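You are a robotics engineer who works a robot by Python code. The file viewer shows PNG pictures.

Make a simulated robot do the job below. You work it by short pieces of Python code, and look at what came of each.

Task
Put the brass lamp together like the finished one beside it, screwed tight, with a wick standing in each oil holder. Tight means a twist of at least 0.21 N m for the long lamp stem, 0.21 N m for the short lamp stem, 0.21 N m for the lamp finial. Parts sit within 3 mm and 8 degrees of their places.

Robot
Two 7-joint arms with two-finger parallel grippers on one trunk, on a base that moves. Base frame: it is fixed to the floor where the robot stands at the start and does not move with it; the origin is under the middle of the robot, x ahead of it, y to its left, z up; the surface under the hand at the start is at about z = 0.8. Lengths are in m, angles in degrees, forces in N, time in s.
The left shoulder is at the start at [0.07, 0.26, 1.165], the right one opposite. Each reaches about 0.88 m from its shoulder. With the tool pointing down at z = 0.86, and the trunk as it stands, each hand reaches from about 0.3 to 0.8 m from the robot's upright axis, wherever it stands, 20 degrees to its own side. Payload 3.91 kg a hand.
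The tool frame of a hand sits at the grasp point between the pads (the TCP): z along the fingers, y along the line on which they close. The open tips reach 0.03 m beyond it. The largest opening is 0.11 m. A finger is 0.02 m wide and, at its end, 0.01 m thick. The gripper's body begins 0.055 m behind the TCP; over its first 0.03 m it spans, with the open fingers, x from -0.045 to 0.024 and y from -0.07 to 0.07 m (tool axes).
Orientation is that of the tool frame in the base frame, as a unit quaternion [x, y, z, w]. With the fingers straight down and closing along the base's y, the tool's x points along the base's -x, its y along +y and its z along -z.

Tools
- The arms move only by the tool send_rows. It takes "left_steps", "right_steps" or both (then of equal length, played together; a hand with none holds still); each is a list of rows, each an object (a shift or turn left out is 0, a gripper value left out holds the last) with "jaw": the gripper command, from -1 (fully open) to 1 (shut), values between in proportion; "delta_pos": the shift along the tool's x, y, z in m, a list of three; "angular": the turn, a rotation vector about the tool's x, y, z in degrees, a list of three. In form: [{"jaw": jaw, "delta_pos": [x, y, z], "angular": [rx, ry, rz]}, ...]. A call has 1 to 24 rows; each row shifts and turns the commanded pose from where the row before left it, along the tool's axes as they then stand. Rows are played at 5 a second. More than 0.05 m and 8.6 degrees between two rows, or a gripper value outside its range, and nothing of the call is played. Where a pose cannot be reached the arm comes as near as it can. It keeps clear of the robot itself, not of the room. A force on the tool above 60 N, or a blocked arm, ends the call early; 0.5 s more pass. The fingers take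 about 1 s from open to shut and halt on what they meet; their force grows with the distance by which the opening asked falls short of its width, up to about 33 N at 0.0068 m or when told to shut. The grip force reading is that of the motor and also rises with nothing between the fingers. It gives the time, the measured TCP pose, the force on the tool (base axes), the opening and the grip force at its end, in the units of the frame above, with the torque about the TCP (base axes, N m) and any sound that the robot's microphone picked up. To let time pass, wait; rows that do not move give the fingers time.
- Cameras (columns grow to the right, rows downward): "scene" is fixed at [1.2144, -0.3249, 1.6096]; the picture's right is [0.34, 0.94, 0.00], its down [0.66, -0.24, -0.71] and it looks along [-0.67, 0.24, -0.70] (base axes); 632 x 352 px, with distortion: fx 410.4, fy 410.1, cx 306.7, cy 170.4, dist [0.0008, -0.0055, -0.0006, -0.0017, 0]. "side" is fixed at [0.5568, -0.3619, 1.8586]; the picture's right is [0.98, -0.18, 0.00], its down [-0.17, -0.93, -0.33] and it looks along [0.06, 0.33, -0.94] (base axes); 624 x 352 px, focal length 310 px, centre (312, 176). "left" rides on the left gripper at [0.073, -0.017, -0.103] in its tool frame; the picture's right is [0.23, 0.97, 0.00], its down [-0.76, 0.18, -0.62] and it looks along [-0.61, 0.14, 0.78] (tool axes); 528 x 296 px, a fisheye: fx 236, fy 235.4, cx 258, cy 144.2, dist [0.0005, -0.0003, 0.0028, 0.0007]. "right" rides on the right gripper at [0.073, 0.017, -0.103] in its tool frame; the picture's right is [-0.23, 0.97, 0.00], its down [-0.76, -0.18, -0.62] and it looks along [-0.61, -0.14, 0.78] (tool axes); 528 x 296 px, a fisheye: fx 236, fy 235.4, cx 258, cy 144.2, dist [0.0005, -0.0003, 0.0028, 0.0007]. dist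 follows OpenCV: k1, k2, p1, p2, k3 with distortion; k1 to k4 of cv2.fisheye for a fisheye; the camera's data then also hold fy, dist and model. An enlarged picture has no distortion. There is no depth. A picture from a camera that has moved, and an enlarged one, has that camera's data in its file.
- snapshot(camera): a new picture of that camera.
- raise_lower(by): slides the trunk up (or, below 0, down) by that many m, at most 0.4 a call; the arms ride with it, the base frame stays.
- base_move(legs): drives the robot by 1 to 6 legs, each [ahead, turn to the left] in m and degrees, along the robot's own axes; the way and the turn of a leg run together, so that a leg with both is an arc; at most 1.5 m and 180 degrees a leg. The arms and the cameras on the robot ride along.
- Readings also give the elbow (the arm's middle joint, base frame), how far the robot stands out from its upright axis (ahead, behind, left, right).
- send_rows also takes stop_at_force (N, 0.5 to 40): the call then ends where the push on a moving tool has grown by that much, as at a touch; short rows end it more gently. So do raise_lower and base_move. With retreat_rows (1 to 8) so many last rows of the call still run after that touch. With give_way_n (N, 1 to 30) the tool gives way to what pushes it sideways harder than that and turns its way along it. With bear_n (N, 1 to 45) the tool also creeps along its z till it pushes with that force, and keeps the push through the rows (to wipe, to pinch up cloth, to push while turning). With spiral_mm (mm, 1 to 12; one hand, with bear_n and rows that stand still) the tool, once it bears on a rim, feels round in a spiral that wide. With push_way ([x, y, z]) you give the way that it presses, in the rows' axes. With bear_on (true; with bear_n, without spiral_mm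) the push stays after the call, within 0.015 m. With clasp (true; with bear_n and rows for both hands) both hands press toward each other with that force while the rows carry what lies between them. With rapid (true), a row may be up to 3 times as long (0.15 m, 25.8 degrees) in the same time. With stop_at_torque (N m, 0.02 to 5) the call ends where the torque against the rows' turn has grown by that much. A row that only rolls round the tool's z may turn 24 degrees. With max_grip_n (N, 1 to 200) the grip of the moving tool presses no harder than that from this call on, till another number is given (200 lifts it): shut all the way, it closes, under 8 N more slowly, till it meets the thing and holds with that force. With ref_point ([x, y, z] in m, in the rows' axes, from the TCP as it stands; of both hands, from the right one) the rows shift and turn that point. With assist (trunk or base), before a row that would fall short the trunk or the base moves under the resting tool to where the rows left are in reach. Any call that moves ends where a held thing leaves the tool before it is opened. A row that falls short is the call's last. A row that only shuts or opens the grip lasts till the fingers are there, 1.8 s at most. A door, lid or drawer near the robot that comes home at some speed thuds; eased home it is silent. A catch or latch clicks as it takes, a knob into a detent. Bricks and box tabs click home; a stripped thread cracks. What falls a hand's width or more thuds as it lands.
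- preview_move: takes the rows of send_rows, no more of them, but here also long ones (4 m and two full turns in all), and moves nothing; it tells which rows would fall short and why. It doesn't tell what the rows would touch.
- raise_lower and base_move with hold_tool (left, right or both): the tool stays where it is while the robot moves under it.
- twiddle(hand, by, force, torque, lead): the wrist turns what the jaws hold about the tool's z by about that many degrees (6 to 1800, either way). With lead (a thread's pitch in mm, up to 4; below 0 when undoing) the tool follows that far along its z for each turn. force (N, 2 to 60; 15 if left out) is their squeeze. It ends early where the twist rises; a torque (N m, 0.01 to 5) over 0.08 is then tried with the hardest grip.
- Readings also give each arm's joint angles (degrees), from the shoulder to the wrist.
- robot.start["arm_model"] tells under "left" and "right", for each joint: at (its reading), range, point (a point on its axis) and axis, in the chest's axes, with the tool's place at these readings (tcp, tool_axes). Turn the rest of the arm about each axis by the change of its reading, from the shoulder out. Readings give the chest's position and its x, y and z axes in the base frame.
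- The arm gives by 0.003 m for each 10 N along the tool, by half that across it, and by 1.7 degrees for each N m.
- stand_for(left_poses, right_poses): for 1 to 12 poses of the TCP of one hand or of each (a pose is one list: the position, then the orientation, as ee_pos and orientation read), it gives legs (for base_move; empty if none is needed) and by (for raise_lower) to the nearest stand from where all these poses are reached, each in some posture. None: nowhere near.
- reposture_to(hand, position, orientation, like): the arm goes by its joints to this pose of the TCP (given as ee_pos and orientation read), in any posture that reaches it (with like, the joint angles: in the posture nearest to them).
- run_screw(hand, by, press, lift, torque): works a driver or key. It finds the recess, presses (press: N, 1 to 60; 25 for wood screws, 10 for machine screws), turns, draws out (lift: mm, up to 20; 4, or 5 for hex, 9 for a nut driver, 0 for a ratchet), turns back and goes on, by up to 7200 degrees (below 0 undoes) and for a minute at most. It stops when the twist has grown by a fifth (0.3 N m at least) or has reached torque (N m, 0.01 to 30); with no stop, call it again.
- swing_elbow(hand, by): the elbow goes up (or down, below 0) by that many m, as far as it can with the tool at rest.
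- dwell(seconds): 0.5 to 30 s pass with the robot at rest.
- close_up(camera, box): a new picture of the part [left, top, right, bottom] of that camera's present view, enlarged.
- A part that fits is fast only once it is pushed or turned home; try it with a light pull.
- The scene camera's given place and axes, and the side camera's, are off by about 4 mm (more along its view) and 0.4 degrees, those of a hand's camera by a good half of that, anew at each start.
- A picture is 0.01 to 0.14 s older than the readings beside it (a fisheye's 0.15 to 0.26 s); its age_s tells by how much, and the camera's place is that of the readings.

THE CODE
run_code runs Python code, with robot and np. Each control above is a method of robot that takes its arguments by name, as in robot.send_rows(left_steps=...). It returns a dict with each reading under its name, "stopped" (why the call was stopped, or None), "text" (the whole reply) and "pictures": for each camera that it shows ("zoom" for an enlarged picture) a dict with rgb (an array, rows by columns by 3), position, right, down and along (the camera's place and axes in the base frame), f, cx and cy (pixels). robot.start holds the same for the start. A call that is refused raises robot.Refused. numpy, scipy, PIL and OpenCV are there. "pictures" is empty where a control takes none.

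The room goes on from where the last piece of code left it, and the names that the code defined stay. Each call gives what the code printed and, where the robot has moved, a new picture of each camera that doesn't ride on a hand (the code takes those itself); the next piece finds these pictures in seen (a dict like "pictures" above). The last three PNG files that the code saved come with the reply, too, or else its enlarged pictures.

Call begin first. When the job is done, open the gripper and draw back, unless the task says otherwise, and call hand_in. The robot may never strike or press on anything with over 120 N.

Request:
begin()

```text
The code runs in /workdir/runs/start0.
clock: 0.0
left_ee_pos: [0.3612, 0.1395, 1.1506]
left_orientation: [-0.001, 1.0, 0.0, 0.0]
left_contact_force: [0.1, 0.2, -0.1]
left_torque: [-0.01, -0.02, -0.01]
left_opening: 0.1103
left_grasp_force: 0.1
left_joint angles: [135.8, 24.5, -92.4, 127.6, -75.4, 42.8, -162.0]
left_elbow: [0.3194, 0.39, 1.4171]
right_ee_pos: [0.3607, -0.1395, 1.1313]
right_orientation: [0.0, 1.0, -0.001, 0.001]
right_contact_force: [-0.9, 1.5, -0.2]
right_torque: [0.01, -0.04, 0.0]
right_opening: 0.1096
right_grasp_force: 0.0
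right_joint angles: [126.6, 24.2, -82.9, 129.7, -83.6, 39.5, -160.0]
right_elbow: [0.3549, -0.388, 1.3806]
trunk travel left (down, up): [-0.675, 0.265]
robot x, y, heading: [-0.0015, -0.0005, -0.2]
stands out: [0.434, 0.284, 0.45, 0.453]
chest position: [0.0002, -0.0007, 1.1646]
chest axes: [[1.0, 0.0, -0.0001], [0.0, 1.0, 0.0], [0.0001, 0.0, 1.0]]
at 0 s; pictures: scene, side
```

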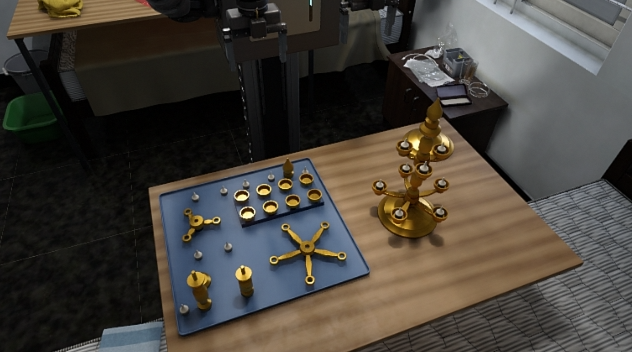

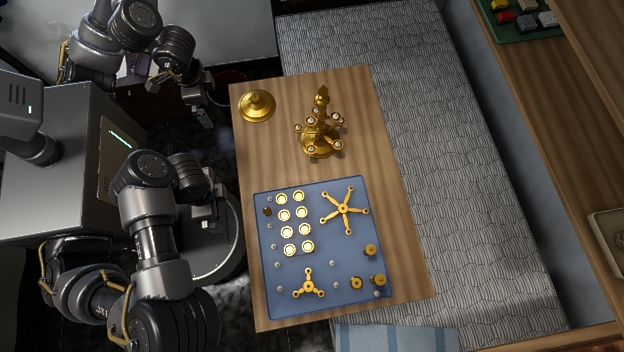

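```python
import numpy as np, cv2
from PIL import Image
print(robot.start.keys())
print(robot.start['arm_model'])
for k,v in robot.start['pictures'].items():
    print(k,{a:(b if a!='rgb' else b.shape) for a,b in v.items()})
r=robot.close_up(camera='scene',box=[350,85,480,250])
print(r['text'])
r2=robot.close_up(camera='scene',box=[150,145,380,345])
r3=robot.close_up(camera='side',box=[225,70,375,175])
```

```text
dict_keys(['stopped', 'text', 'clock', 'left_ee_pos', 'left_orientation', 'left_contact_force', 'left_torque', 'left_opening', 'left_grasp_force', 'left_joint angles', 'left_elbow', 'right_ee_pos', 'right_orientation', 'right_contact_force', 'right_torque', 'right_opening', 'right_grasp_force', 'right_joint angles', 'right_elbow', 'trunk travel left (down, up)', 'robot x, y, heading', 'stands out', 'chest position', 'chest axes', 'pictures', 'arm_model'])
{'left': {'at': [135.77, 24.54, -92.4, 127.55, -75.36, 42.82, -162.04], 'range': [[-66.0, 170.0], [-23.0, 147.0], [-147.0, 147.0], [2.0, 144.0], [-84.0, 84.0], [-115.0, 115.0], [-172.0, 172.0]], 'point': [[0.0698, 0.1878, 0.0001], [0.0698, 0.2602, 0.0001], [0.1418, 0.3073, 0.0741], [0.3198, 0.3891, 0.2551], [0.3105, 0.1562, 0.2333], [0.3606, 0.14, 0.1765], [0.3607, 0.1399, 0.1215]], 'axis': [[0.0, -1.0, 0.0], [-0.7167, 0.0, 0.6974], [-0.6344, -0.4153, -0.652], [0.7039, 0.0381, -0.7093], [-0.6976, 0.2247, -0.6803], [0.307, 0.9517, -0.0005], [-0.0006, 0.0007, 1.0]], 'slides': [False, False, False, False, False, False, False], 'tcp': [0.3608, 0.1398, -0.0135], 'tool_axes': [[-1.0, -0.0014, -0.0006], [-0.0014, 1.0, -0.0007], [0.0006, -0.0007, -1.0]]}, 'right': {'at': [126.61, 24.17, -82.91, 129.68, -83.65, 39.54, -160.05], 'range': [[-66.0, 170.0], [-23.0, 147.0], [-147.0, 147.0], [2.0, 144.0], [-84.0, 84.0], [-115.0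, 115.0], [-172.0, 172.0]], 'point': [[0.0698, -0.1878, 0.0001], [0.0698, -0.2601, 0.0001], [0.153, -0.3066, 0.0619], [0.3547, -0.387, 0.2166], [0.3138, -0.1565, 0.2167], [0.3602, -0.1396, 0.1569], [0.3602, -0.1396, 0.1019]], 'axis': [[0.0, -1.0, 0.0], [0.5965, 0.0, -0.8026], [0.7322, -0.4095, 0.5442], [-0.6325, -0.1126, 0.7663], [0.7248, 0.263, 0.6368], [-0.3415, 0.9399, 0.0006], [0.0, 0.0006, -1.0]], 'slides': [False, False, False, False, False, False, False], 'tcp': [0.3602, -0.1395, -0.0331], 'tool_axes': [[-1.0, -0.0003, 0.0], [-0.0003, 1.0, 0.0006], [0.0, 0.0006, -1.0]]}}
scene {'position': array([ 1.2144, -0.3249,  1.6096]), 'right': array([0.335 , 0.9422, 0.    ]), 'down': array([ 0.6622, -0.2355, -0.7114]), 'along': array([-0.6703,  0.2383, -0.7028]), 'f': 410.4, 'cx': 306.7, 'cy': 170.4, 'fy': 410.1, 'dist': array([ 0.0008, -0.0055, -0.0006, -0.0017,  0.    ]), 'model': 'radial', 'age_s': 0.053, 'rgb': (352, 632, 3)}
right {'position': array([ 0.2878, -0.1222,  1.2352]), 'right': array([0.2262, 0.9741, 0.001 ]), 'down': array([ 0.7625, -0.1779,  0.6221]), 'along': array([ 0.6061, -0.14  , -0.783 ]), 'f': 236.0, 'cx': 258.0, 'cy': 144.2, 'fy': 235.4, 'dist': array([ 0.0005, -0.0003,  0.0028,  0.0007]), 'model': 'fisheye', 'age_s': 0.182, 'rgb': (296, 528, 3)}
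left {'position': array([0.2883, 0.123 , 1.2551]), 'right': array([-2.274e-01,  9.738e-01,  9.000e-04]), 'down': array([0.7615, 0.1772, 0.6235]), 'along': array([ 0.6069,  0.1425, -0.7819]), 'f': 236.0, 'cx': 258.0, 'cy': 144.2, 'fy': 235.4, 'dist': array([ 0.0005, -0.0003,  0.0028,  0.0007]), 'model': 'fisheye', 'age_s': 0.224, 'rgb': (296, 528, 3)}
side {'position': array([ 0.5568, -0.3619,  1.8586]), 'right': array([ 0.9839, -0.179 ,  0.    ]), 'down': array([-0.1689, -0.9286, -0.3305]), 'along': array([ 0.0591,  0.3251, -0.9438]), 'f': 310.5, 'cx': 312.0, 'cy': 176.0, 'age_s': 0.024, 'rgb': (352, 624, 3)}
2.12 times; it has an f, cx and cy of its own
at 0 s; pictures: 002_zoom.png, 003_zoom.png, 004_zoom.png
```

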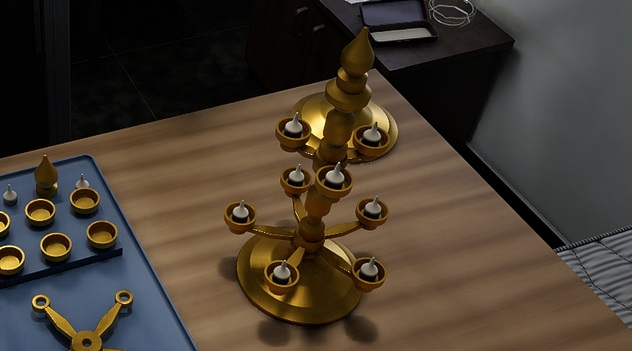

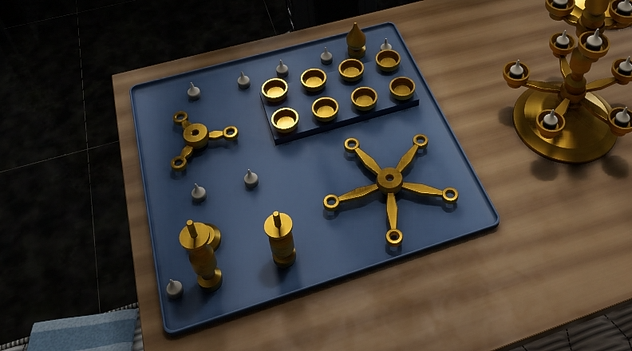

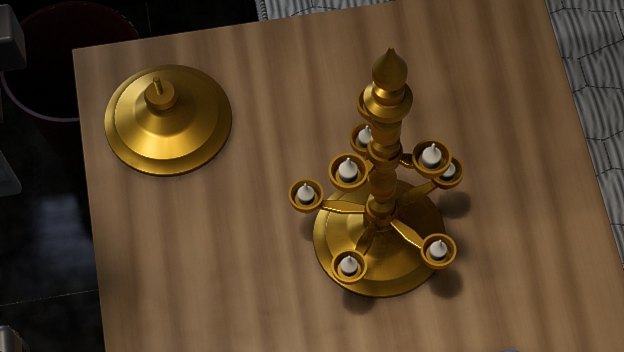

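```python
r=robot.close_up(camera='scene',box=[165,250,275,325])
r2=robot.close_up(camera='side',box=[320,225,410,315])
r3=robot.close_up(camera='side',box=[245,175,385,265])
```

```text
at 0 s; pictures: 005_zoom.png, 006_zoom.png, 007_zoom.png
```

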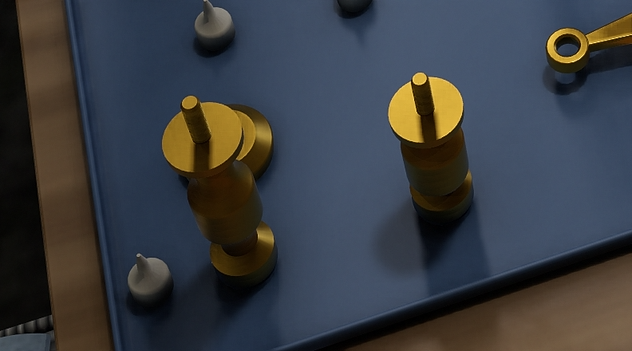

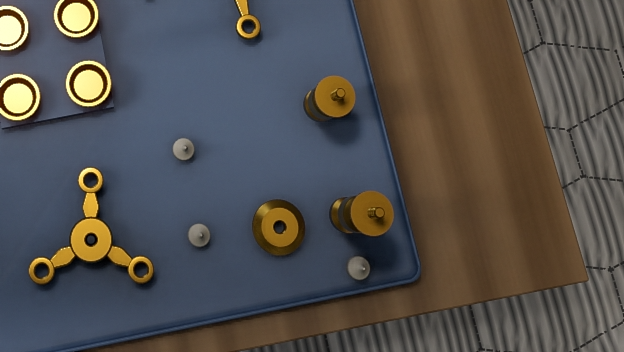

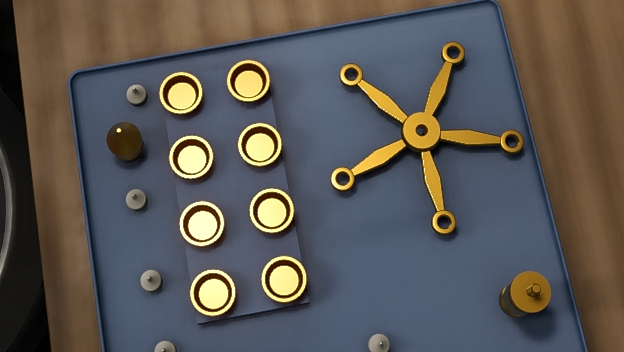

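```python
for c in ['left','right']:
    r=robot.snapshot(camera=c)
    Image.fromarray(r['pictures'][c]['rgb']).resize((1056,592),Image.LANCZOS).save(c+'.png')
```

```text
at 0 s; pictures: left.png, right.png
```

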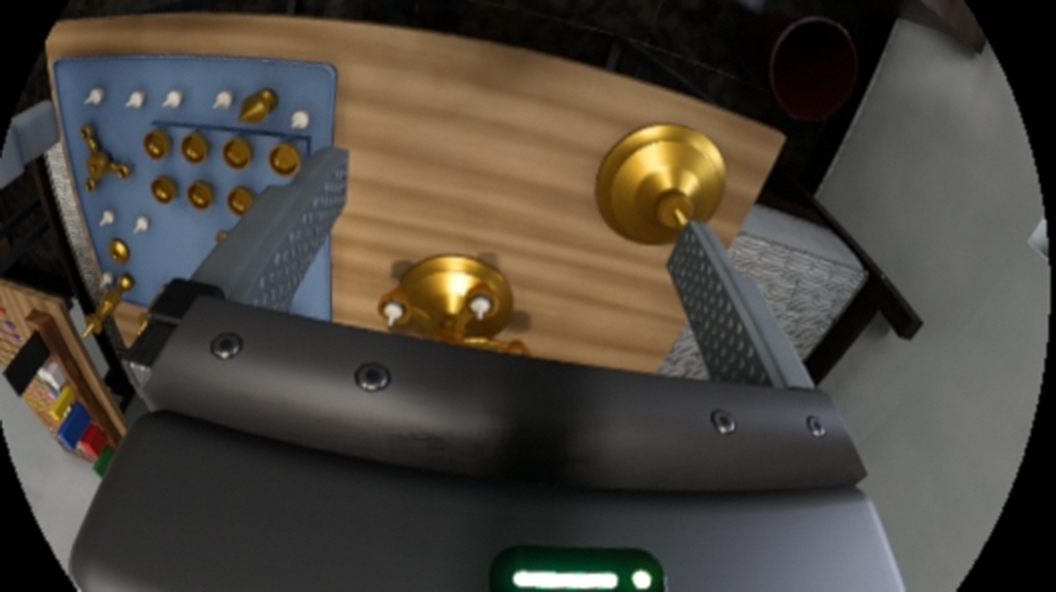

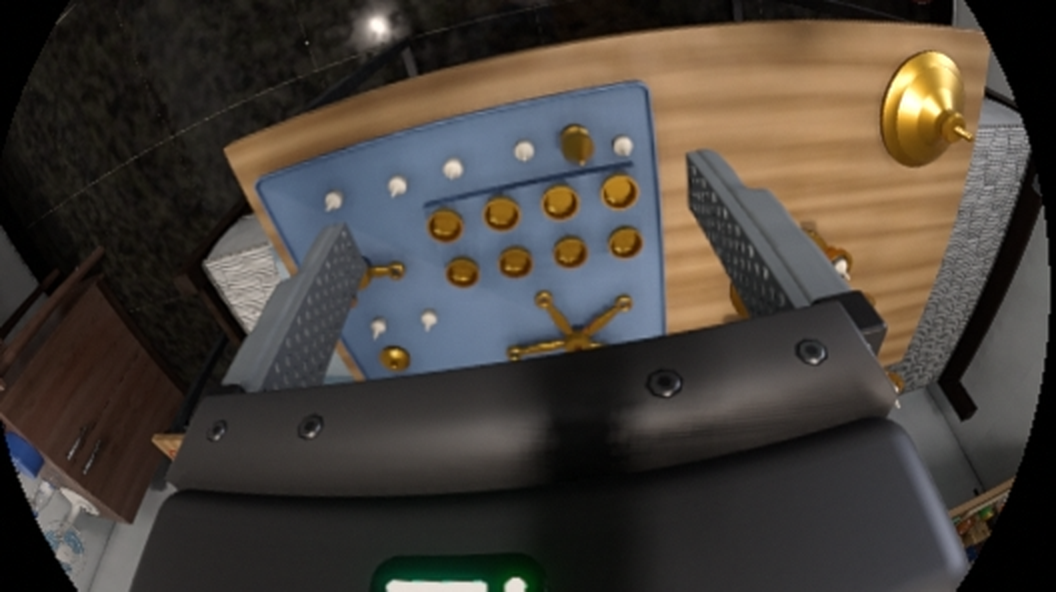

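```python
r=robot.close_up(camera='scene',box=[380,92,480,172])
r2=robot.close_up(camera='scene',box=[365,155,465,240])
r3=robot.close_up(camera='side',box=[270,80,370,165])
print({a:(b if a!='rgb' else b.shape) for a,b in r['pictures']['zoom'].items()})
```

```text
{'position': array([ 1.2144, -0.3249,  1.6096]), 'right': array([0.335 , 0.9422, 0.    ]), 'down': array([ 0.6622, -0.2355, -0.7114]), 'along': array([-0.6703,  0.2383, -0.7028]), 'f': 1796.3, 'cx': -224.7, 'cy': 343.7, 'age_s': 0.053, 'rgb': (351, 632, 3)}
at 0 s; pictures: 010_zoom.png, 011_zoom.png, 012_zoom.png
```

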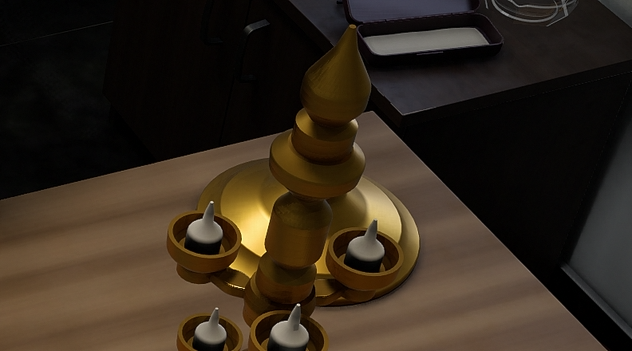

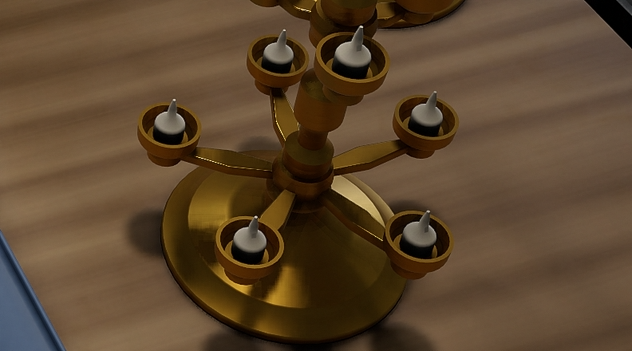

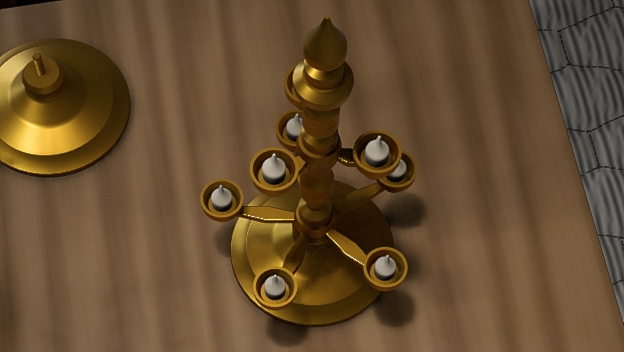

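```python
from scipy.spatial.transform import Rotation as Rot
from scipy.optimize import least_squares
np.set_printoptions(precision=4,suppress=True,linewidth=160)
def camR(c): return np.array([c['right'],c['down'],c['along']],float)
def proj(c,P):
    P=np.atleast_2d(np.array(P,float)); X=(P-c['position'])@camR(c).T
    fx=c['f']; fy=c.get('fy',fx)
    m=c.get('model')
    if m=='fisheye':
        r=np.hypot(X[:,0],X[:,1]); th=np.arctan2(r,X[:,2]); k=c['dist']
        td=th*(1+k[0]*th**2+k[1]*th**4+k[2]*th**6+k[3]*th**8)
        s=td/np.maximum(r,1e-12); x=X[:,0]*s; y=X[:,1]*s
    else:
        x=X[:,0]/X[:,2]; y=X[:,1]/X[:,2]
        if m=='radial':
            k1,k2,p1,p2,k3=c['dist']; r2=x*x+y*y; g=1+k1*r2+k2*r2**2+k3*r2**3
            x,y=x*g+2*p1*x*y+p2*(r2+2*x*x), y*g+p1*(r2+2*y*y)+2*p2*x*y
    return np.stack([fx*x+c['cx'],fy*y+c['cy']],1)
def ray(c,uv):
    fx=c['f']; fy=c.get('fy',fx); x=(uv[0]-c['cx'])/fx; y=(uv[1]-c['cy'])/fy
    m=c.get('model')
    if m=='fisheye':
        td=np.hypot(x,y); k=c['dist']; th=td
        for _ in range(10): th=td/(1+k[0]*th**2+k[1]*th**4+k[2]*th**6+k[3]*th**8)
        s=np.sin(th)/max(td,1e-12); d=np.array([x*s,y*s,np.cos(th)])
    elif m=='radial':
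        p=cv2.undistortPoints(np.array([[[x,y]]],float),np.eye(3),np.array(c['dist'],float))[0,0]; d=np.array([p[0],p[1],1.])
    else: d=np.array([x,y,1.])
    d=camR(c).T@d; return d/np.linalg.norm(d)
def onz(c,uv,z):
    d=ray(c,uv); return c['position']+d*(z-c['position'][2])/d[2]
def tri(obs):
    A=np.zeros((3,3)); b=np.zeros(3)
    for c,uv in obs:
        d=ray(c,uv); M=np.eye(3)-np.outer(d,d); A+=M; b+=M@c['position']
    P=np.linalg.solve(A,b)
    e=[np.linalg.norm(np.cross(P-c['position'],ray(c,uv))) for c,uv in obs]
    return P,np.array(e)
def zoom(cam,box): return robot.close_up(camera=cam,box=[int(b) for b in box])['pictures']['zoom']
def save(c,name,s=2):
    im=Image.fromarray(c['rgb'] if isinstance(c,dict) else c); im.resize((int(im.width*s),int(im.height*s)),Image.LANCZOS).save(name+'.png')
sA=zoom('scene',[380,92,480,172]); sB=zoom('scene',[365,155,465,240]); dA=zoom('side',[270,80,370,165])
sC=zoom('scene',[165,250,275,325]); dC=zoom('side',[320,225,410,315])
print('finial tip',tri([(sA,(353,25)),(dA,(327,18))]))
print('wick up near',tri([(sB,(360,27)),(dA,(379,139))]))
print('wick up L',tri([(sA,(212,202)),(dA,(274,154))]))
print('wick lo',tri([(sB,(256,216)),(dA,(388,255))]))
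print('wick lo',tri([(sB,(174,99)),(dA,(274,276))]))
print('wick lo',tri([(sB,(284,30)),(dA,(220,187))]))
print('wick lo',tri([(sB,(435,92)),(dA,(294,115))]))
print('long stud',tri([(sC,(190,103)),(dC,(380,213))]))
print('short stud',tri([(sC,(420,79)),(dC,(341,93))]))
print('wick',tri([(sC,(139,255)),(dC,(363,268))]))
print('ring',tri([(sC,(567,46)),(dC,(248,26))]))
```

```text
finial tip (array([0.6785, 0.133 , 1.1546]), array([0.0016, 0.0016]))
wick up near (array([0.7178, 0.1111, 1.0277]), array([0.0013, 0.0013]))
wick up L (array([0.6391, 0.1108, 1.0291]), array([0.0004, 0.0004]))
wick lo (array([0.7259, 0.071 , 0.9077]), array([0.0001, 0.0001]))
wick lo (array([0.6312, 0.0697, 0.907 ]), array([0.0003, 0.0003]))
wick lo (array([0.6015, 0.158 , 0.907 ]), array([0.0007, 0.0007]))
wick lo (array([0.675 , 0.2164, 0.9043]), array([0.0008, 0.0008]))
long stud (array([ 0.7549, -0.3852,  0.9351]), array([0.0015, 0.0015]))
short stud (array([ 0.7542, -0.2951,  0.9033]), array([0.0011, 0.0011]))
wick (array([ 0.7533, -0.4259,  0.8328]), array([0.0022, 0.0022]))
ring (array([ 0.7066, -0.221 ,  0.8215]), array([0.0013, 0.0013]))
at 0 s; pictures: 015_zoom.png, 016_zoom.png, 017_zoom.png
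```

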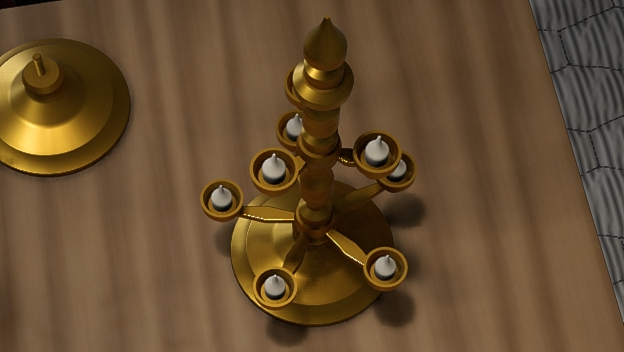

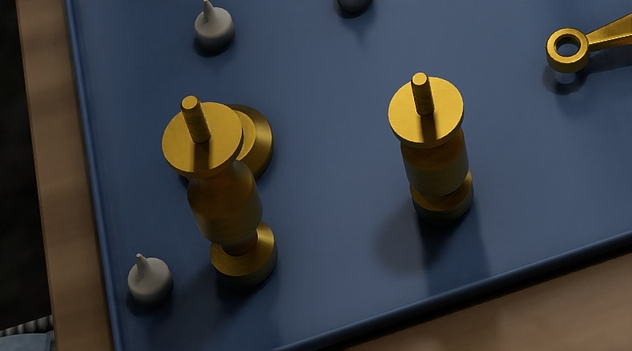

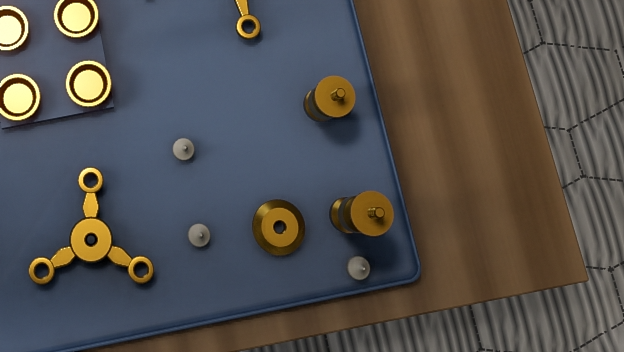

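```python
sD=zoom('scene',[225,150,335,230]); dD=zoom('side',[250,180,330,265]); dE=zoom('side',[225,80,295,130])
```

```text
at 0 s; pictures: 018_zoom.png, 019_zoom.png, 020_zoom.png
```

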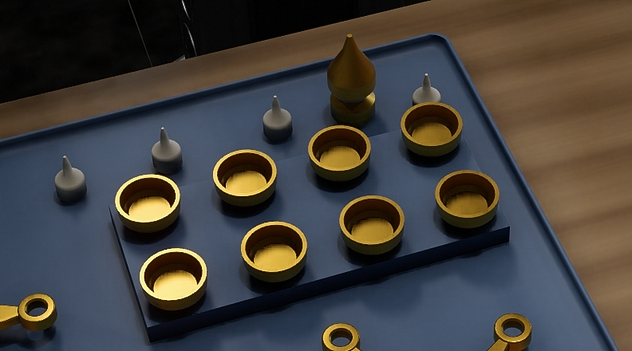

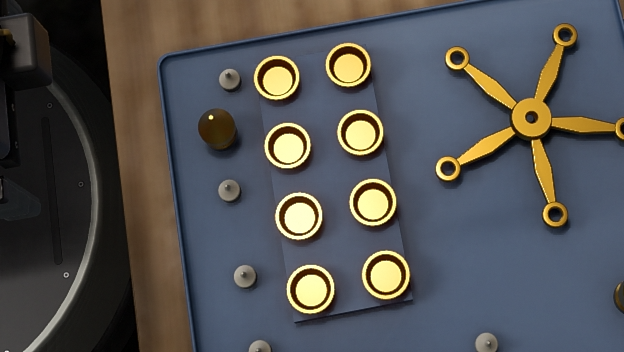

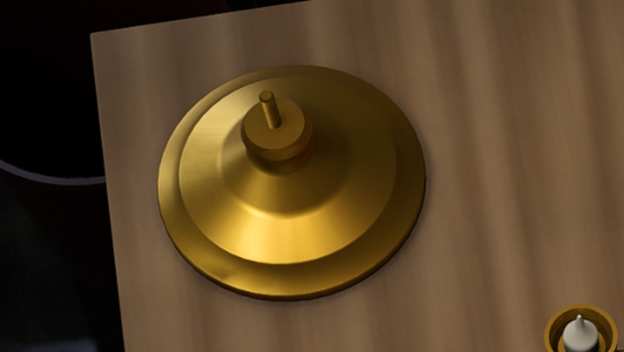

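```python
pairs={'c0':((147,197),(310,289)),'c1':((245,171),(299,216)),'c2':((339,147),(287,145)),'c3':((431,123),(276,77)),
'c4':((173,272),(386,274)),'c5':((274,245),(373,202)),'c6':((371,218),(360,132)),'c7':((467,192),(348,64)),
'finial':((350,35),(211,115)),'w_a':((426,74),(228,73)),'w_b':((275,96),(227,186)),'w_c':((163,128),(243,272)),'ringA':((341,335),(448,168)),'ringB':((512,325),(457,57))}
for k,(a,b) in pairs.items(): print(k,tri([(sD,a),(dD,b)]))
print('cup dia',np.linalg.norm(onz(dD,(286,289),.835)-onz(dD,(334,289),.835)))
for k,uv in {'hub3':(91,240),'r3a':(91,180),'r3b':(41,271),'r3c':(141,270),'w':(184,149),'w2':(200,236),'cap':(280,227),'w3':(359,268)}.items(): print(k,onz(dC,uv,.818))
print('hub5',onz(dD,(532,117),.818))
for uv in [(566,35),(555,214),(448,168),(457,57)]: print(onz(dD,uv,.82))
print('base',onz(dE,(157,182),.805),onz(dE,(426,182),.805),onz(dE,(292,182),.805))
L=robot.start['pictures']['left']
print(tri([(dE,(266,96)),(L,(343,112))]))
print('table corner',onz(dE,(91,33),.8))
S0=robot.start['pictures']['scene'];D0=robot.start['pictures']['side']
print(tri([(dE,(91,33)),(sA,(371,112))]))
for uv in [(229,84),(367,65),(436,294),(256,333)]: print(onz(D0,uv,.8))
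```

```text
c0 (array([ 0.5045, -0.246 ,  0.8362]), array([0.0015, 0.0015]))
c1 (array([ 0.5048, -0.1882,  0.8373]), array([0.0009, 0.0009]))
c2 (array([ 0.5039, -0.1302,  0.8365]), array([0.0012, 0.0012]))
c3 (array([ 0.5035, -0.0724,  0.8365]), array([0.001, 0.001]))
c4 (array([ 0.5647, -0.2453,  0.8369]), array([0.0014, 0.0014]))
c5 (array([ 0.5643, -0.1876,  0.8366]), array([0.0009, 0.0009]))
c6 (array([ 0.5636, -0.13  ,  0.8369]), array([0.001, 0.001]))
c7 (array([ 0.5635, -0.0719,  0.8371]), array([0.0007, 0.0007]))
finial (array([ 0.4507, -0.1047,  0.8727]), array([0.0017, 0.0017]))
w_a (array([ 0.4654, -0.0624,  0.8393]), array([0.0007, 0.0007]))
w_b (array([ 0.4521, -0.1547,  0.8385]), array([0.001, 0.001]))
w_c (array([ 0.4553, -0.2243,  0.8381]), array([0.0017, 0.0017]))
ringA (array([ 0.6289, -0.1692,  0.8254]), array([0.0007, 0.0007]))
ringB (array([ 0.654 , -0.079 ,  0.8258]), array([0.0008, 0.0008]))
cup dia 0.037378326331744455
hub3 [ 0.545  -0.3648  0.818 ]
r3a [ 0.5531 -0.3191  0.818 ]
r3b [ 0.5015 -0.3806  0.818 ]
r3c [ 0.5805 -0.3942  0.818 ]
w [ 0.6331 -0.3087  0.818 ]
w2 [ 0.6322 -0.3775  0.818 ]
cap [ 0.6974 -0.3824  0.818 ]
w3 [ 0.7527 -0.424   0.818 ]
hub5 [ 0.7059 -0.1378  0.818 ]
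[ 0.7489 -0.0742  0.82  ]
[ 0.707  -0.2196  0.82  ]
[ 0.6293 -0.1675  0.82  ]
[ 0.6546 -0.0766  0.82  ]
base [0.3904 0.3382 0.805 ] [0.5371 0.3115 0.805 ] [0.464  0.3248 0.805 ]
(array([0.4639, 0.33  , 0.8817]), array([0.0012, 0.0012]))
table corner [0.3624 0.4462 0.8   ]
(array([0.3628, 0.4434, 0.8026]), array([0.0006, 0.0006]))
[0.3642 0.4492 0.8   ]
[0.9334 0.4399 0.8   ]
[ 0.9407 -0.4602  0.8   ]
[ 0.3626 -0.4688  0.8   ]
at 0 s; pictures: none, as the robot has not moved
```

```python
a=zoom('scene',[200,0,420,110]); b=zoom('side',[120,20,250,140]); c=zoom('side',[130,140,260,240])
```

```text
at 0 s; pictures: 021_zoom.png, 022_zoom.png, 023_zoom.png
```

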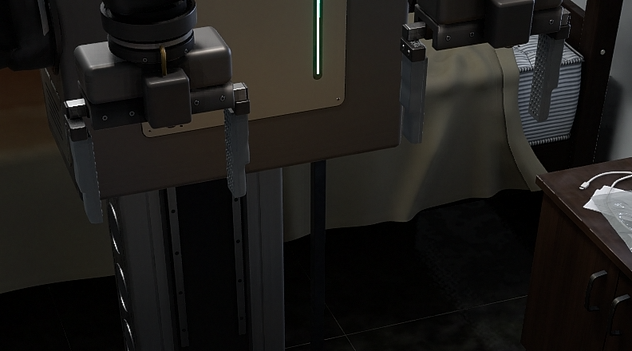

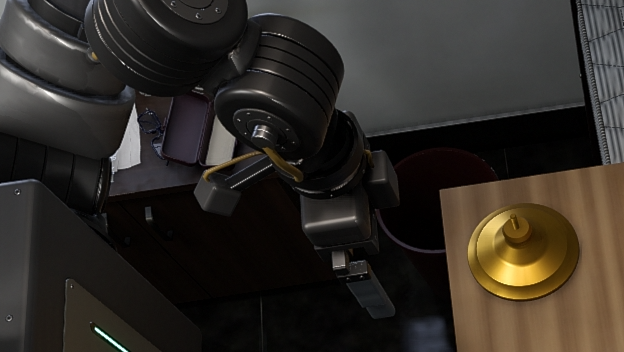

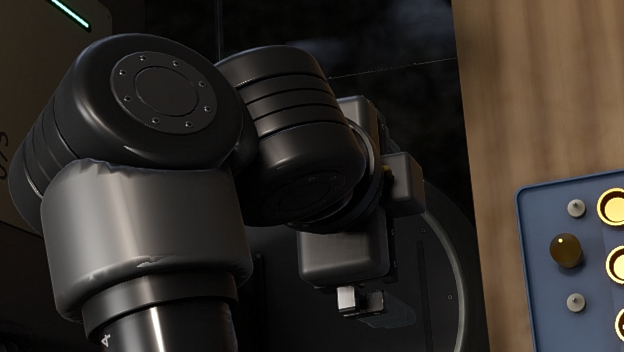

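```python
ST=dict(robot.start)
LOG=[]
def upd(r):
    for k,v in r.items():
        if k!='pictures': ST[k]=v
    return r
def pose(h): return np.array(ST[h+'_ee_pos'],float), Rot.from_quat(ST[h+'_orientation']).as_matrix()
def Rdown(az,tilt=0):
    # az: direction of tool +x (camera side) in the base plane; tilt>0: fingers lean toward -x side (away from the camera side)
    a=np.radians(az); x=np.array([np.cos(a),np.sin(a),0]); z=np.array([0,0,-1.]); y=np.cross(z,x)
    R=np.stack([x,y,z],1)
    return R@Rot.from_euler('y',-tilt,degrees=True).as_matrix()
def azof(R): return np.degrees(np.arctan2(R[0,1],-R[1,1]))
def mkrows(p0,R0,p1,R1,step=0.035,astep=7,ease=True,nmin=1,rv=None):
    d=np.array(p1,float)-p0
    if rv is None: rv=Rot.from_matrix(R0.T@R1).as_rotvec()
    k=1.5 if ease else 1
    n=max(nmin,int(np.ceil(k*np.linalg.norm(d)/step-1e-6)),int(np.ceil(k*np.degrees(np.linalg.norm(rv))/astep-1e-6)))
    t=np.arange(n+1)/n; s=3*t**2-2*t**3 if ease else t
    rows=[]
    for i in range(n):
        Ri=R0@Rot.from_rotvec(rv*s[i]).as_matrix()
        rows.append({'delta_pos':[float(v) for v in Ri.T@(d*(s[i+1]-s[i]))],'angular':[float(v) for v in np.degrees(rv*(s[i+1]-s[i]))]})
    return rows
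def brief(h):
    p,R=pose(h)
    return f"{h} p={p} az={azof(R):.1f} z={R[:,2].round(3)} F={ST[h+'_contact_force']} T={ST[h+'_torque']} open={ST[h+'_opening']} g={ST[h+'_grasp_force']} q={ST[h+'_joint angles']} stop={ST['stopped']}"
def send(h,rows,**kw):
    r=None
    for i in range(0,len(rows),24):
        r=upd(robot.send_rows(**{h+'_steps':rows[i:i+24]},**kw))
        if r['stopped']: print('STOPPED',r['stopped']); break
        for l in r['text'].split('\n'):
            if any(w in l for w in ('short','sound','heard','click','thud','crack')): print('  NOTE:',l)
    return r
def go(h,p,R=None,step=0.04,astep=8,ease=True,nmin=1,quiet=False,rv=None,**kw):
    p0,R0=pose(h)
    if R is None: R=R0
    r=send(h,mkrows(p0,R0,p,R,step,astep,ease,nmin,rv),**kw)
    if not quiet: print(brief(h))
    return r
def prev(h,*targets):
    p0,R0=pose(h); rows=[]
    for p,R in targets:
        rv=Rot.from_matrix(R0.T@R).as_rotvec()
        rows.append({'delta_pos':[float(v) for v in R0.T@(np.array(p)-p0)],'angular':[float(v) for v in np.degrees(rv)]}); p0,R0=np.array(p,float),R
    r=robot.preview_move(**{h+'_steps':rows}); return r['text']
def jaw(h,w,n=1,**kw):
    j=float(np.clip(1-2*w/0.11,-1,1)); r=send(h,[{'jaw':j}]*n,**kw); return r
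def Q(R): return [float(v) for v in Rot.from_matrix(R).as_quat()]
print(azof(pose('right')[1]),Rdown(180))
print(prev('right',([0.52,-0.16,1.0],Rdown(180))))
print(prev('right',([0.52,-0.16,1.0],Rdown(180)),([0.70,-0.14,0.9],Rdown(180))))
print(robot.stand_for(right_poses=[[0.464,0.33,1.15]+Q(Rdown(180)),[0.464,0.33,.87]+Q(Rdown(180)),[0.755,-0.425,.85]+Q(Rdown(180))])['text'])
```

```text
179.99988540844097 [[-1.  0.  0.]
 [ 0.  1.  0.]
 [ 0.  0. -1.]]
right hand would fall short: row 1 (row 1: joint 3, 7 at its end (1 is at the shoulder); short by 0.049 m and 0.0 degrees; another posture of the arm reaches the last pose; with assist the robot looks for a place from which the rows are in reach)
right hand would fall short: row 1, 2 (row 1: joint 3, 7 at its end (1 is at the shoulder); short by 0.049 m and 0.0 degrees; another posture of the arm reaches the last pose; with assist the robot looks for a place from which the rows are in reach)
legs: [[0.0, 45.0], [0.1061, 0.0], [0.0, -15.0]]
by: 0.0
at 0 s; pictures: scene, side
```

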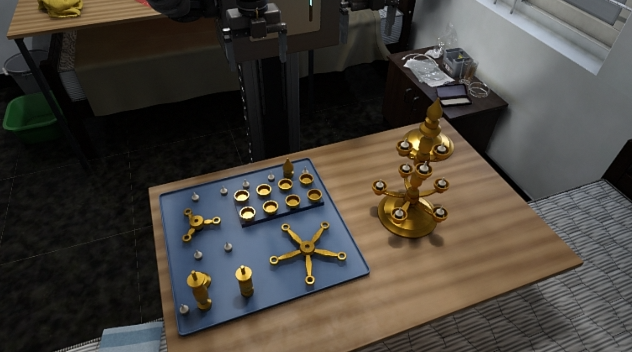

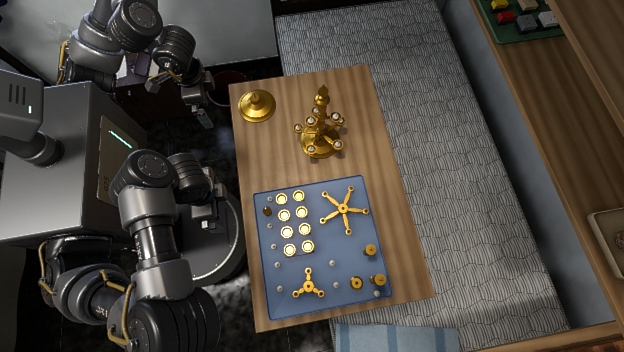

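```python
AM=robot.start['arm_model']
def fk(h,q,full=False):
    m=AM[h]; T=np.eye(4); pts=[]
    for i in range(7):
        a=np.array(m['axis'][i]); a=a/np.linalg.norm(a); p=np.array(m['point'][i])
        pts.append(T[:3,:3]@p+T[:3,3])
        Ri=Rot.from_rotvec(a*np.radians(q[i]-m['at'][i])).as_matrix(); Ti=np.eye(4); Ti[:3,:3]=Ri; Ti[:3,3]=p-Ri@p; T=T@Ti
    p=T[:3,:3]@np.array(m['tcp'])+T[:3,3]; R=T[:3,:3]@np.array(m['tool_axes']).T
    return (p,R,np.array(pts)) if full else (p,R)
def chest(): return np.array(ST['chest position']),np.array(ST['chest axes']).T
def mkchest(x,y,hd,z): return np.array([x,y,z]),Rot.from_euler('z',hd,degrees=True).as_matrix()
def ik(h,p,R,ch=None,q0=None,tries=6,seed=0):
    cp,cR=ch if ch is not None else chest()
    pl=cR.T@(np.array(p)-cp); Rl=cR.T@R
    rg=np.array(AM[h]['range']); mid=rg.mean(1); hw=(rg[:,1]-rg[:,0])/2
    def f(q):
        a,B=fk(h,q); return np.r_[(a-pl)*100,Rot.from_matrix(B.T@Rl).as_rotvec()*20,0.05*((q-mid)/hw)**3]
    rs=np.random.RandomState(seed); out=[]
    for t in range(tries):
        s=np.array(q0,float) if (q0 is not None and t==0) else mid+hw*rs.uniform(-.7,.7,7)
        r=least_squares(f,np.clip(s,rg[:,0]+.1,rg[:,1]-.1),bounds=(rg[:,0],rg[:,1]),max_nfev=60)
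        e=np.linalg.norm(r.fun[:6]); marg=np.min(np.minimum(r.x-rg[:,0],rg[:,1]-r.x))
        out.append((e>0.02,round(e,2) if e>0.02 else 0,-marg,r.x))
    out.sort(key=lambda o:o[:3]); return out[0][3].round(0),out[0][1],round(-out[0][2],0)
import time;t=time.time()
for az in [180,90,0,-90]:
    for p in [(0.52,-0.16,0.85),(0.755,-0.425,0.85),(0.464,0.33,0.87),(0.464,0.33,1.14)]:
        print(az,p,ik('right',p,Rdown(az),tries=3))
print(time.time()-t)
```

```text
180 (0.52, -0.16, 0.85) (array([  98.,   20., -115.,   99.,  -67.,    4.,  168.]), 0, np.float64(4.0))
180 (0.755, -0.425, 0.85) (array([ 75.,  13.,   4.,  10.,   0., -82., -14.]), np.float64(1.8), np.float64(8.0))
180 (0.464, 0.33, 0.87) (array([ 82., -23., -90.,  63., -64.,  -9., 172.]), np.float64(11.36), np.float64(0.0))
180 (0.464, 0.33, 1.14) (array([  63.,  -23.,  -71.,   99.,   57., -115.,   33.]), np.float64(21.31), np.float64(0.0))
90 (0.52, -0.16, 0.85) (array([  99.,   19., -116.,   99.,  -66.,    5., -101.]), 0, np.float64(18.0))
90 (0.755, -0.425, 0.85) (array([ 75.,  13.,   4.,  10.,   0., -82.,  76.]), np.float64(1.8), np.float64(8.0))
90 (0.464, 0.33, 0.87) (array([ 83., -23., -90.,  63., -64.,  -8., -97.]), np.float64(11.36), np.float64(0.0))
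90 (0.464, 0.33, 1.14) (array([ 130.,  -23., -105.,   67.,  -44.,   39.,  -67.]), np.float64(11.18), np.float64(0.0))
0 (0.52, -0.16, 0.85) (array([ 101.,   19., -119.,   99.,  -63.,    6.,  -10.]), 0, np.float64(21.0))
0 (0.755, -0.425, 0.85) (array([ 75.,  13.,   4.,  10.,   0., -82., 166.]), np.float64(1.8), np.float64(6.0))
0 (0.464, 0.33, 0.87) (array([ 83., -23., -90.,  63., -64.,  -8.,  -7.]), np.float64(11.36), np.float64(0.0))
0 (0.464, 0.33, 1.14) (array([ 130.,  -23., -105.,   67.,  -44.,   39.,   23.]), np.float64(11.18), np.float64(0.0))
-90 (0.52, -0.16, 0.85) (array([ 101.,   18., -119.,   99.,  -63.,    6.,   80.]), 0, np.float64(21.0))
-90 (0.755, -0.425, 0.85) (array([  75.,   13.,    4.,   10.,    0.,  -82., -103.]), np.float64(1.8), np.float64(8.0))
-90 (0.464, 0.33, 0.87) (array([ 83., -23., -90.,  63., -64.,  -8.,  83.]), np.float64(11.36), np.float64(0.0))
-90 (0.464, 0.33, 1.14) (array([-66., 147.,  86., 124., -28.,   8., 108.]), np.float64(37.35), np.float64(0.0))
10.314874649047852
at 0 s; pictures: none, as the robot has not moved
```

```python
def rod(a,t):
    K=np.array([[0,-a[2],a[1]],[a[2],0,-a[0]],[-a[1],a[0],0]]); return np.eye(3)+np.sin(t)*K+(1-np.cos(t))*K@K
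_AX={h:np.array(AM[h]['axis'])/np.linalg.norm(AM[h]['axis'],axis=1)[:,None] for h in AM}; _PT={h:np.array(AM[h]['point']) for h in AM}
def fk(h,q,full=False):
    m=AM[h]; R=np.eye(3); t=np.zeros(3); pts=[];axs=[]
    for i in range(7):
        p=_PT[h][i]; pts.append(R@p+t); axs.append(R@_AX[h][i])
        Ri=rod(_AX[h][i],np.radians(q[i]-m['at'][i])); t=t+R@(p-Ri@p); R=R@Ri
    p=R@np.array(m['tcp'])+t; R=R@np.array(m['tool_axes']).T
    return (p,R,np.array(pts),np.array(axs)) if full else (p,R)
def ik(h,p,R,ch=None,q0=None,tries=1,seed=0):
    cp,cR=ch if ch is not None else chest()
    pl=cR.T@(np.array(p)-cp); Rl=cR.T@R
    rg=np.array(AM[h]['range']); mid=rg.mean(1); hw=(rg[:,1]-rg[:,0])/2
    def f(q):
        a,B=fk(h,q); return np.r_[(a-pl)*100,Rot.from_matrix(B@Rl.T).as_rotvec()*20,0.05*((q-mid)/hw)**3]
    def J(q):
        a,B,P,A=fk(h,q,True); k=np.pi/180
        return np.vstack([np.cross(A,a-P).T*100*k,A.T*20*k,np.diag(0.15*((q-mid)/hw)**2/hw)])
    rs=np.random.RandomState(seed); out=[]
    if q0 is None: q0=[90,30,-90,90,-50,0,0]
    for t in range(tries):
        s=np.array(q0,float) if t==0 else mid+hw*rs.uniform(-.7,.7,7)
        r=least_squares(f,np.clip(s,rg[:,0]+.1,rg[:,1]-.1),jac=J,bounds=(rg[:,0],rg[:,1]),max_nfev=80)
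        e=np.linalg.norm(r.fun[:6]); marg=np.min(np.minimum(r.x-rg[:,0],rg[:,1]-r.x))
        out.append((e>0.02,round(e,2) if e>0.02 else 0,-marg,r.x))
    out.sort(key=lambda o:o[:3]); q=out[0][3]
    el=cR@fk(h,q,True)[2][3]+cp
    return q.round(0),float(out[0][1]),float(round(-out[0][2],0)),el.round(2)
for hd,z in [(35,1.165),(35,1.28),(42,1.25)]:
    print('---',hd,z)
    for p in [(0.45,-0.1,0.85),(0.7,-0.14,0.83),(0.755,-0.425,0.83),(0.464,0.33,0.87),(0.464,0.33,1.16),(0.39,0.37,0.89),(0.5,0.40,0.89)]:
        print(p,ik('right',p,Rdown(0),mkchest(0,0,hd,z)))
    for p in [(0.464,0.33,0.87),(0.464,0.33,1.16),(0.5,-0.1,0.85)]:
        print('L',p,ik('left',p,Rdown(0),mkchest(0,0,hd,z)))
```

```text
--- 35 1.165
(0.45, -0.1, 0.85) (array([ 116.,   48., -147.,  144.,  -53.,  -17.,   27.]), 0.15, 0.0, array([ 0.57, -0.25,  1.26]))
(0.7, -0.14, 0.83) (array([  97.,   60., -117.,   88.,  -69.,    4.,  -28.]), 0.0, 15.0, array([ 0.56, -0.31,  1.18]))
(0.755, -0.425, 0.83) (array([  90.,   72., -116.,   42.,  -72.,   19.,  -82.]), 0.0, 12.0, array([ 0.53, -0.38,  1.15]))
(0.464, 0.33, 0.87) (array([ 100.,   -8., -119.,   69.,  -64.,   20.,   23.]), 0.0, 15.0, array([0.46, 0.1 , 1.22]))
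(0.464, 0.33, 1.16) (array([ 136.,  -14., -135.,   63.,  -58.,   64.,   22.]), 0.0, 9.0, array([0.36, 0.07, 1.41]))
(0.39, 0.37, 0.89) (array([ 103.,  -17., -118.,   67.,  -65.,   24.,   31.]), 0.0, 6.0, array([0.41, 0.14, 1.23]))
(0.5, 0.4, 0.89) (array([ 102.,  -23., -147.,   43.,  -45.,   50.,   26.]), 0.33, 0.0, array([0.39, 0.16, 1.21]))
L (0.464, 0.33, 0.87) (array([ 100.,   -6., -119.,   70.,  -64.,   20.,  -47.]), 0.0, 17.0, array([0.25, 0.41, 1.22]))
L (0.464, 0.33, 1.16) (array([ 136.,  -13., -134.,   64.,  -59.,   63.,  -49.]), 0.0, 10.0, array([0.19, 0.32, 1.41]))
L (0.5, -0.1, 0.85) (array([ 73., -23., -88.,  75., -63., -18., -36.]), 13.61, 0.0, array([0.27, 0.29, 1.07]))
--- 35 1.28
(0.45, -0.1, 0.85) (array([  75.,   56., -115.,  130.,  -65.,  -30.,   14.]), 0.0, 14.0, array([ 0.56, -0.29,  1.21]))
(0.7, -0.14, 0.83) (array([  74.,   57., -103.,   75.,  -62.,   -2.,  -36.]), 0.0, 22.0, array([ 0.56, -0.29,  1.21]))
(0.755, -0.425, 0.83) (array([  66.,   62., -117.,   28.,  -52.,   34.,  -74.]), 0.0, 26.0, array([ 0.54, -0.33,  1.18]))
(0.464, 0.33, 0.87) (array([  83.,  -10., -116.,   54.,  -66.,    9.,   12.]), 0.0, 13.0, array([0.45, 0.11, 1.22]))
(0.464, 0.33, 1.16) (array([ 123.,   -9., -124.,   71.,  -63.,   43.,   26.]), 0.0, 14.0, array([0.42, 0.08, 1.46]))
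(0.39, 0.37, 0.89) (array([  85.,  -19., -116.,   53.,  -67.,   11.,   20.]), 0.0, 4.0, array([0.41, 0.15, 1.24]))
(0.5, 0.4, 0.89) (array([  87.,  -23., -147.,   33.,  -45.,   40.,   22.]), 1.32, 0.0, array([0.39, 0.16, 1.23]))
L (0.464, 0.33, 0.87) (array([  84.,   -8., -116.,   56.,  -66.,    8.,  -58.]), 0.0, 15.0, array([0.26, 0.4 , 1.23]))
L (0.464, 0.33, 1.16) (array([ 123.,   -8., -124.,   72.,  -63.,   42.,  -44.]), 0.0, 15.0, array([0.22, 0.38, 1.47]))
L (0.5, -0.1, 0.85) (array([ 39., -23., -74.,  66., -51., -54., -80.]), 12.95, 0.0, array([0.19, 0.24, 1.03]))
--- 42 1.25
(0.45, -0.1, 0.85) (array([  78.,   66., -116.,  139.,  -67.,  -31.,   20.]), 0.0, 5.0, array([ 0.58, -0.28,  1.2 ]))
(0.7, -0.14, 0.83) (array([  74.,   70., -101.,   85.,  -64.,   -3.,  -33.]), 0.0, 20.0, array([ 0.57, -0.3 ,  1.2 ]))
(0.755, -0.425, 0.83) (array([ 60.,  77., -99.,  38., -58.,  25., -79.]), 0.0, 26.0, array([ 0.54, -0.35,  1.19]))
(0.464, 0.33, 0.87) (array([  90.,    2., -117.,   72.,  -64.,    8.,   24.]), 0.0, 20.0, array([0.5 , 0.12, 1.23]))
(0.464, 0.33, 1.16) (array([ 127.,    1., -124.,   80.,  -63.,   42.,   30.]), 0.0, 21.0, array([0.44, 0.08, 1.46]))
(0.39, 0.37, 0.89) (array([  92.,   -8., -117.,   71.,  -65.,   10.,   33.]), 0.0, 15.0, array([0.45, 0.16, 1.25]))
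(0.5, 0.4, 0.89) (array([  89.,  -13., -127.,   38.,  -64.,   28.,    9.]), 0.0, 10.0, array([0.42, 0.18, 1.22]))
L (0.464, 0.33, 0.87) (array([  86.,  -20., -120.,   45.,  -66.,   18.,  -63.]), 0.0, 3.0, array([0.24, 0.36, 1.21]))
L (0.464, 0.33, 1.16) (array([ 126.,  -20., -130.,   60.,  -59.,   55.,  -49.]), 0.0, 3.0, array([0.2 , 0.32, 1.44]))
L (0.5, -0.1, 0.85) (array([  24.,  -23.,  -74.,   77.,  -25.,  -70., -115.]), 15.52, 0.0, array([0.1 , 0.21, 0.95]))
at 0 s; pictures: none, as the robot has not moved
```

```python
upd(robot.raise_lower(by=0.08)); print(brief('right')); print(brief('left'))
p,R=pose('right')
go('right',[0.42,-0.2,1.2],Rdown(90),astep=8)
go('right',[0.52,-0.2,1.05],Rdown(0))
print(ST['text'])
```

```text
right p=[ 0.3616 -0.1397  1.211 ] az=180.0 z=[ 0.002 -0.002 -1.   ] F=[-0.1, 0.5, 1.0] T=[0.04, 0.02, -0.01] open=0.1096 g=0.0 q=[126.5, 24.2, -82.8, 129.7, -83.8, 39.5, -160.1] stop=None
left p=[0.3614 0.1395 1.2306] az=-179.9 z=[ 0.  0. -1.] F=[0.5, 0.0, 0.3] T=[0.01, 0.02, 0.02] open=0.1103 g=0.0 q=[135.7, 24.6, -92.3, 127.6, -75.5, 42.8, -162.1] stop=None
right p=[ 0.4193 -0.1997  1.1991] az=90.2 z=[-0.     0.003 -1.   ] F=[0.0, 0.6, 0.8] T=[0.02, 0.0, 0.01] open=0.1096 g=0.1 q=[138.3, 29.7, -111.0, 122.4, -71.0, 37.3, -89.0] stop=None
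right p=[ 0.5177 -0.2002  1.0502] az=0.1 z=[-0.006 -0.002 -1.   ] F=[0.7, -0.1, 0.1] T=[-0.02, -0.01, 0.0] open=0.1096 g=0.1 q=[115.5, 25.0, -117.1, 105.0, -69.2, 18.5, -12.3] stop=None
clock: 9.2
left_ee_pos: [0.3613, 0.1394, 1.2318]
left_orientation: [-0.001, 1.0, 0.0, 0.0]
left_contact_force: [0.5, 0.8, -0.4]
left_torque: [0.02, 0.01, 0.02]
left_opening: 0.1103
left_grasp_force: 0.1
left_joint angles: [135.8, 24.6, -92.3, 127.5, -75.5, 42.9, -162.1]
left_elbow: [0.3175, 0.3894, 1.4971]
right_ee_pos: [0.5177, -0.2002, 1.0502]
right_orientation: [1.0, 0.001, -0.003, 0.001]
right_contact_force: [0.7, -0.1, 0.1]
right_torque: [-0.02, -0.01, 0.0]
right_opening: 0.1096
right_grasp_force: 0.1
right_joint angles: [115.5, 25.0, -117.1, 105.0, -69.2, 18.5, -12.3]
right_elbow: [0.3961, -0.3949, 1.3851]
right joints allow a turn about the tool's z of: [180.0, -160.0]
trunk travel left (down, up): [-0.755, 0.185]
robot x, y, heading: [-0.0015, -0.0005, -0.2]
stands out: [0.62, 0.284, 0.451, 0.469]
chest position: [0.0, -0.0004, 1.2442]
chest axes: [[1.0, 0.0, -0.0002], [0.0, 1.0, 0.0], [0.0002, 0.0, 1.0]]
at 9 s; pictures: scene, side
```

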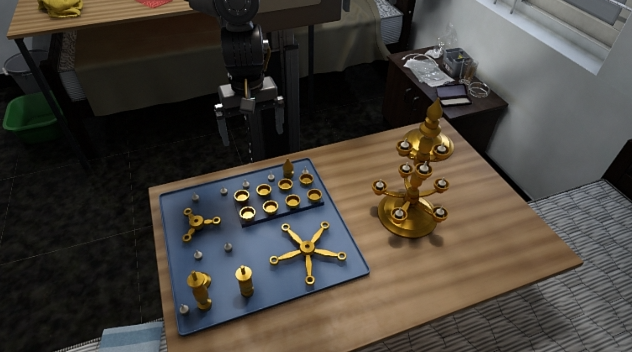

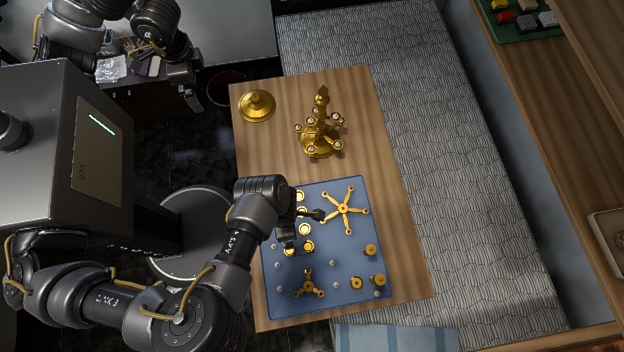

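```python
def snap(c): return robot.snapshot(camera=c)['pictures'][c]
for i in range(3):
    upd(robot.dwell(seconds=0.5)); print(brief('right'))
c=snap('right'); save(c,'r')
p,R=pose('right')
print(R.T@(c['position']-p), camR(c)@R)
z=zoom('right',[200,20,350,105]); print({a:(b if a!='rgb' else b.shape) for a,b in z.items()}); save(z,'z',1.5)
```

```text
right p=[ 0.5178 -0.2005  1.05  ] az=0.2 z=[-0.006 -0.002 -1.   ] F=[0.5, 0.6, 0.1] T=[-0.01, -0.01, 0.02] open=0.1096 g=0.1 q=[115.5, 25.0, -117.1, 105.0, -69.2, 18.5, -12.4] stop=None
right p=[ 0.5178 -0.2005  1.0499] az=0.2 z=[-0.006 -0.002 -1.   ] F=[0.1, 0.1, 0.1] T=[-0.02, 0.03, -0.01] open=0.1096 g=0.1 q=[115.5, 25.0, -117.1, 105.0, -69.2, 18.5, -12.4] stop=None
right p=[ 0.5177 -0.2004  1.05  ] az=0.2 z=[-0.006 -0.002 -1.   ] F=[0.2, -0.5, 0.3] T=[-0.02, 0.02, -0.01] open=0.1096 g=0.1 q=[115.5, 25.0, -117.1, 105.0, -69.2, 18.5, -12.4] stop=None
[ 0.0753  0.0176 -0.1034] [[-0.2259  0.9742 -0.002 ]
 [-0.7608 -0.1777 -0.6243]
 [-0.6085 -0.1396  0.7812]]
{'position': array([ 0.5937, -0.2175,  1.153 ]), 'right': array([-0.222 , -0.9751,  0.0053]), 'down': array([-0.7577,  0.1759,  0.6285]), 'along': array([-0.6137,  0.1356, -0.7778]), 'f': 718.1, 'cx': 199.4, 'cy': 546.5, 'age_s': 0.182, 'rgb': (528, 528, 3)}
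at 11 s; pictures: scene, side, r.png, z.png
```

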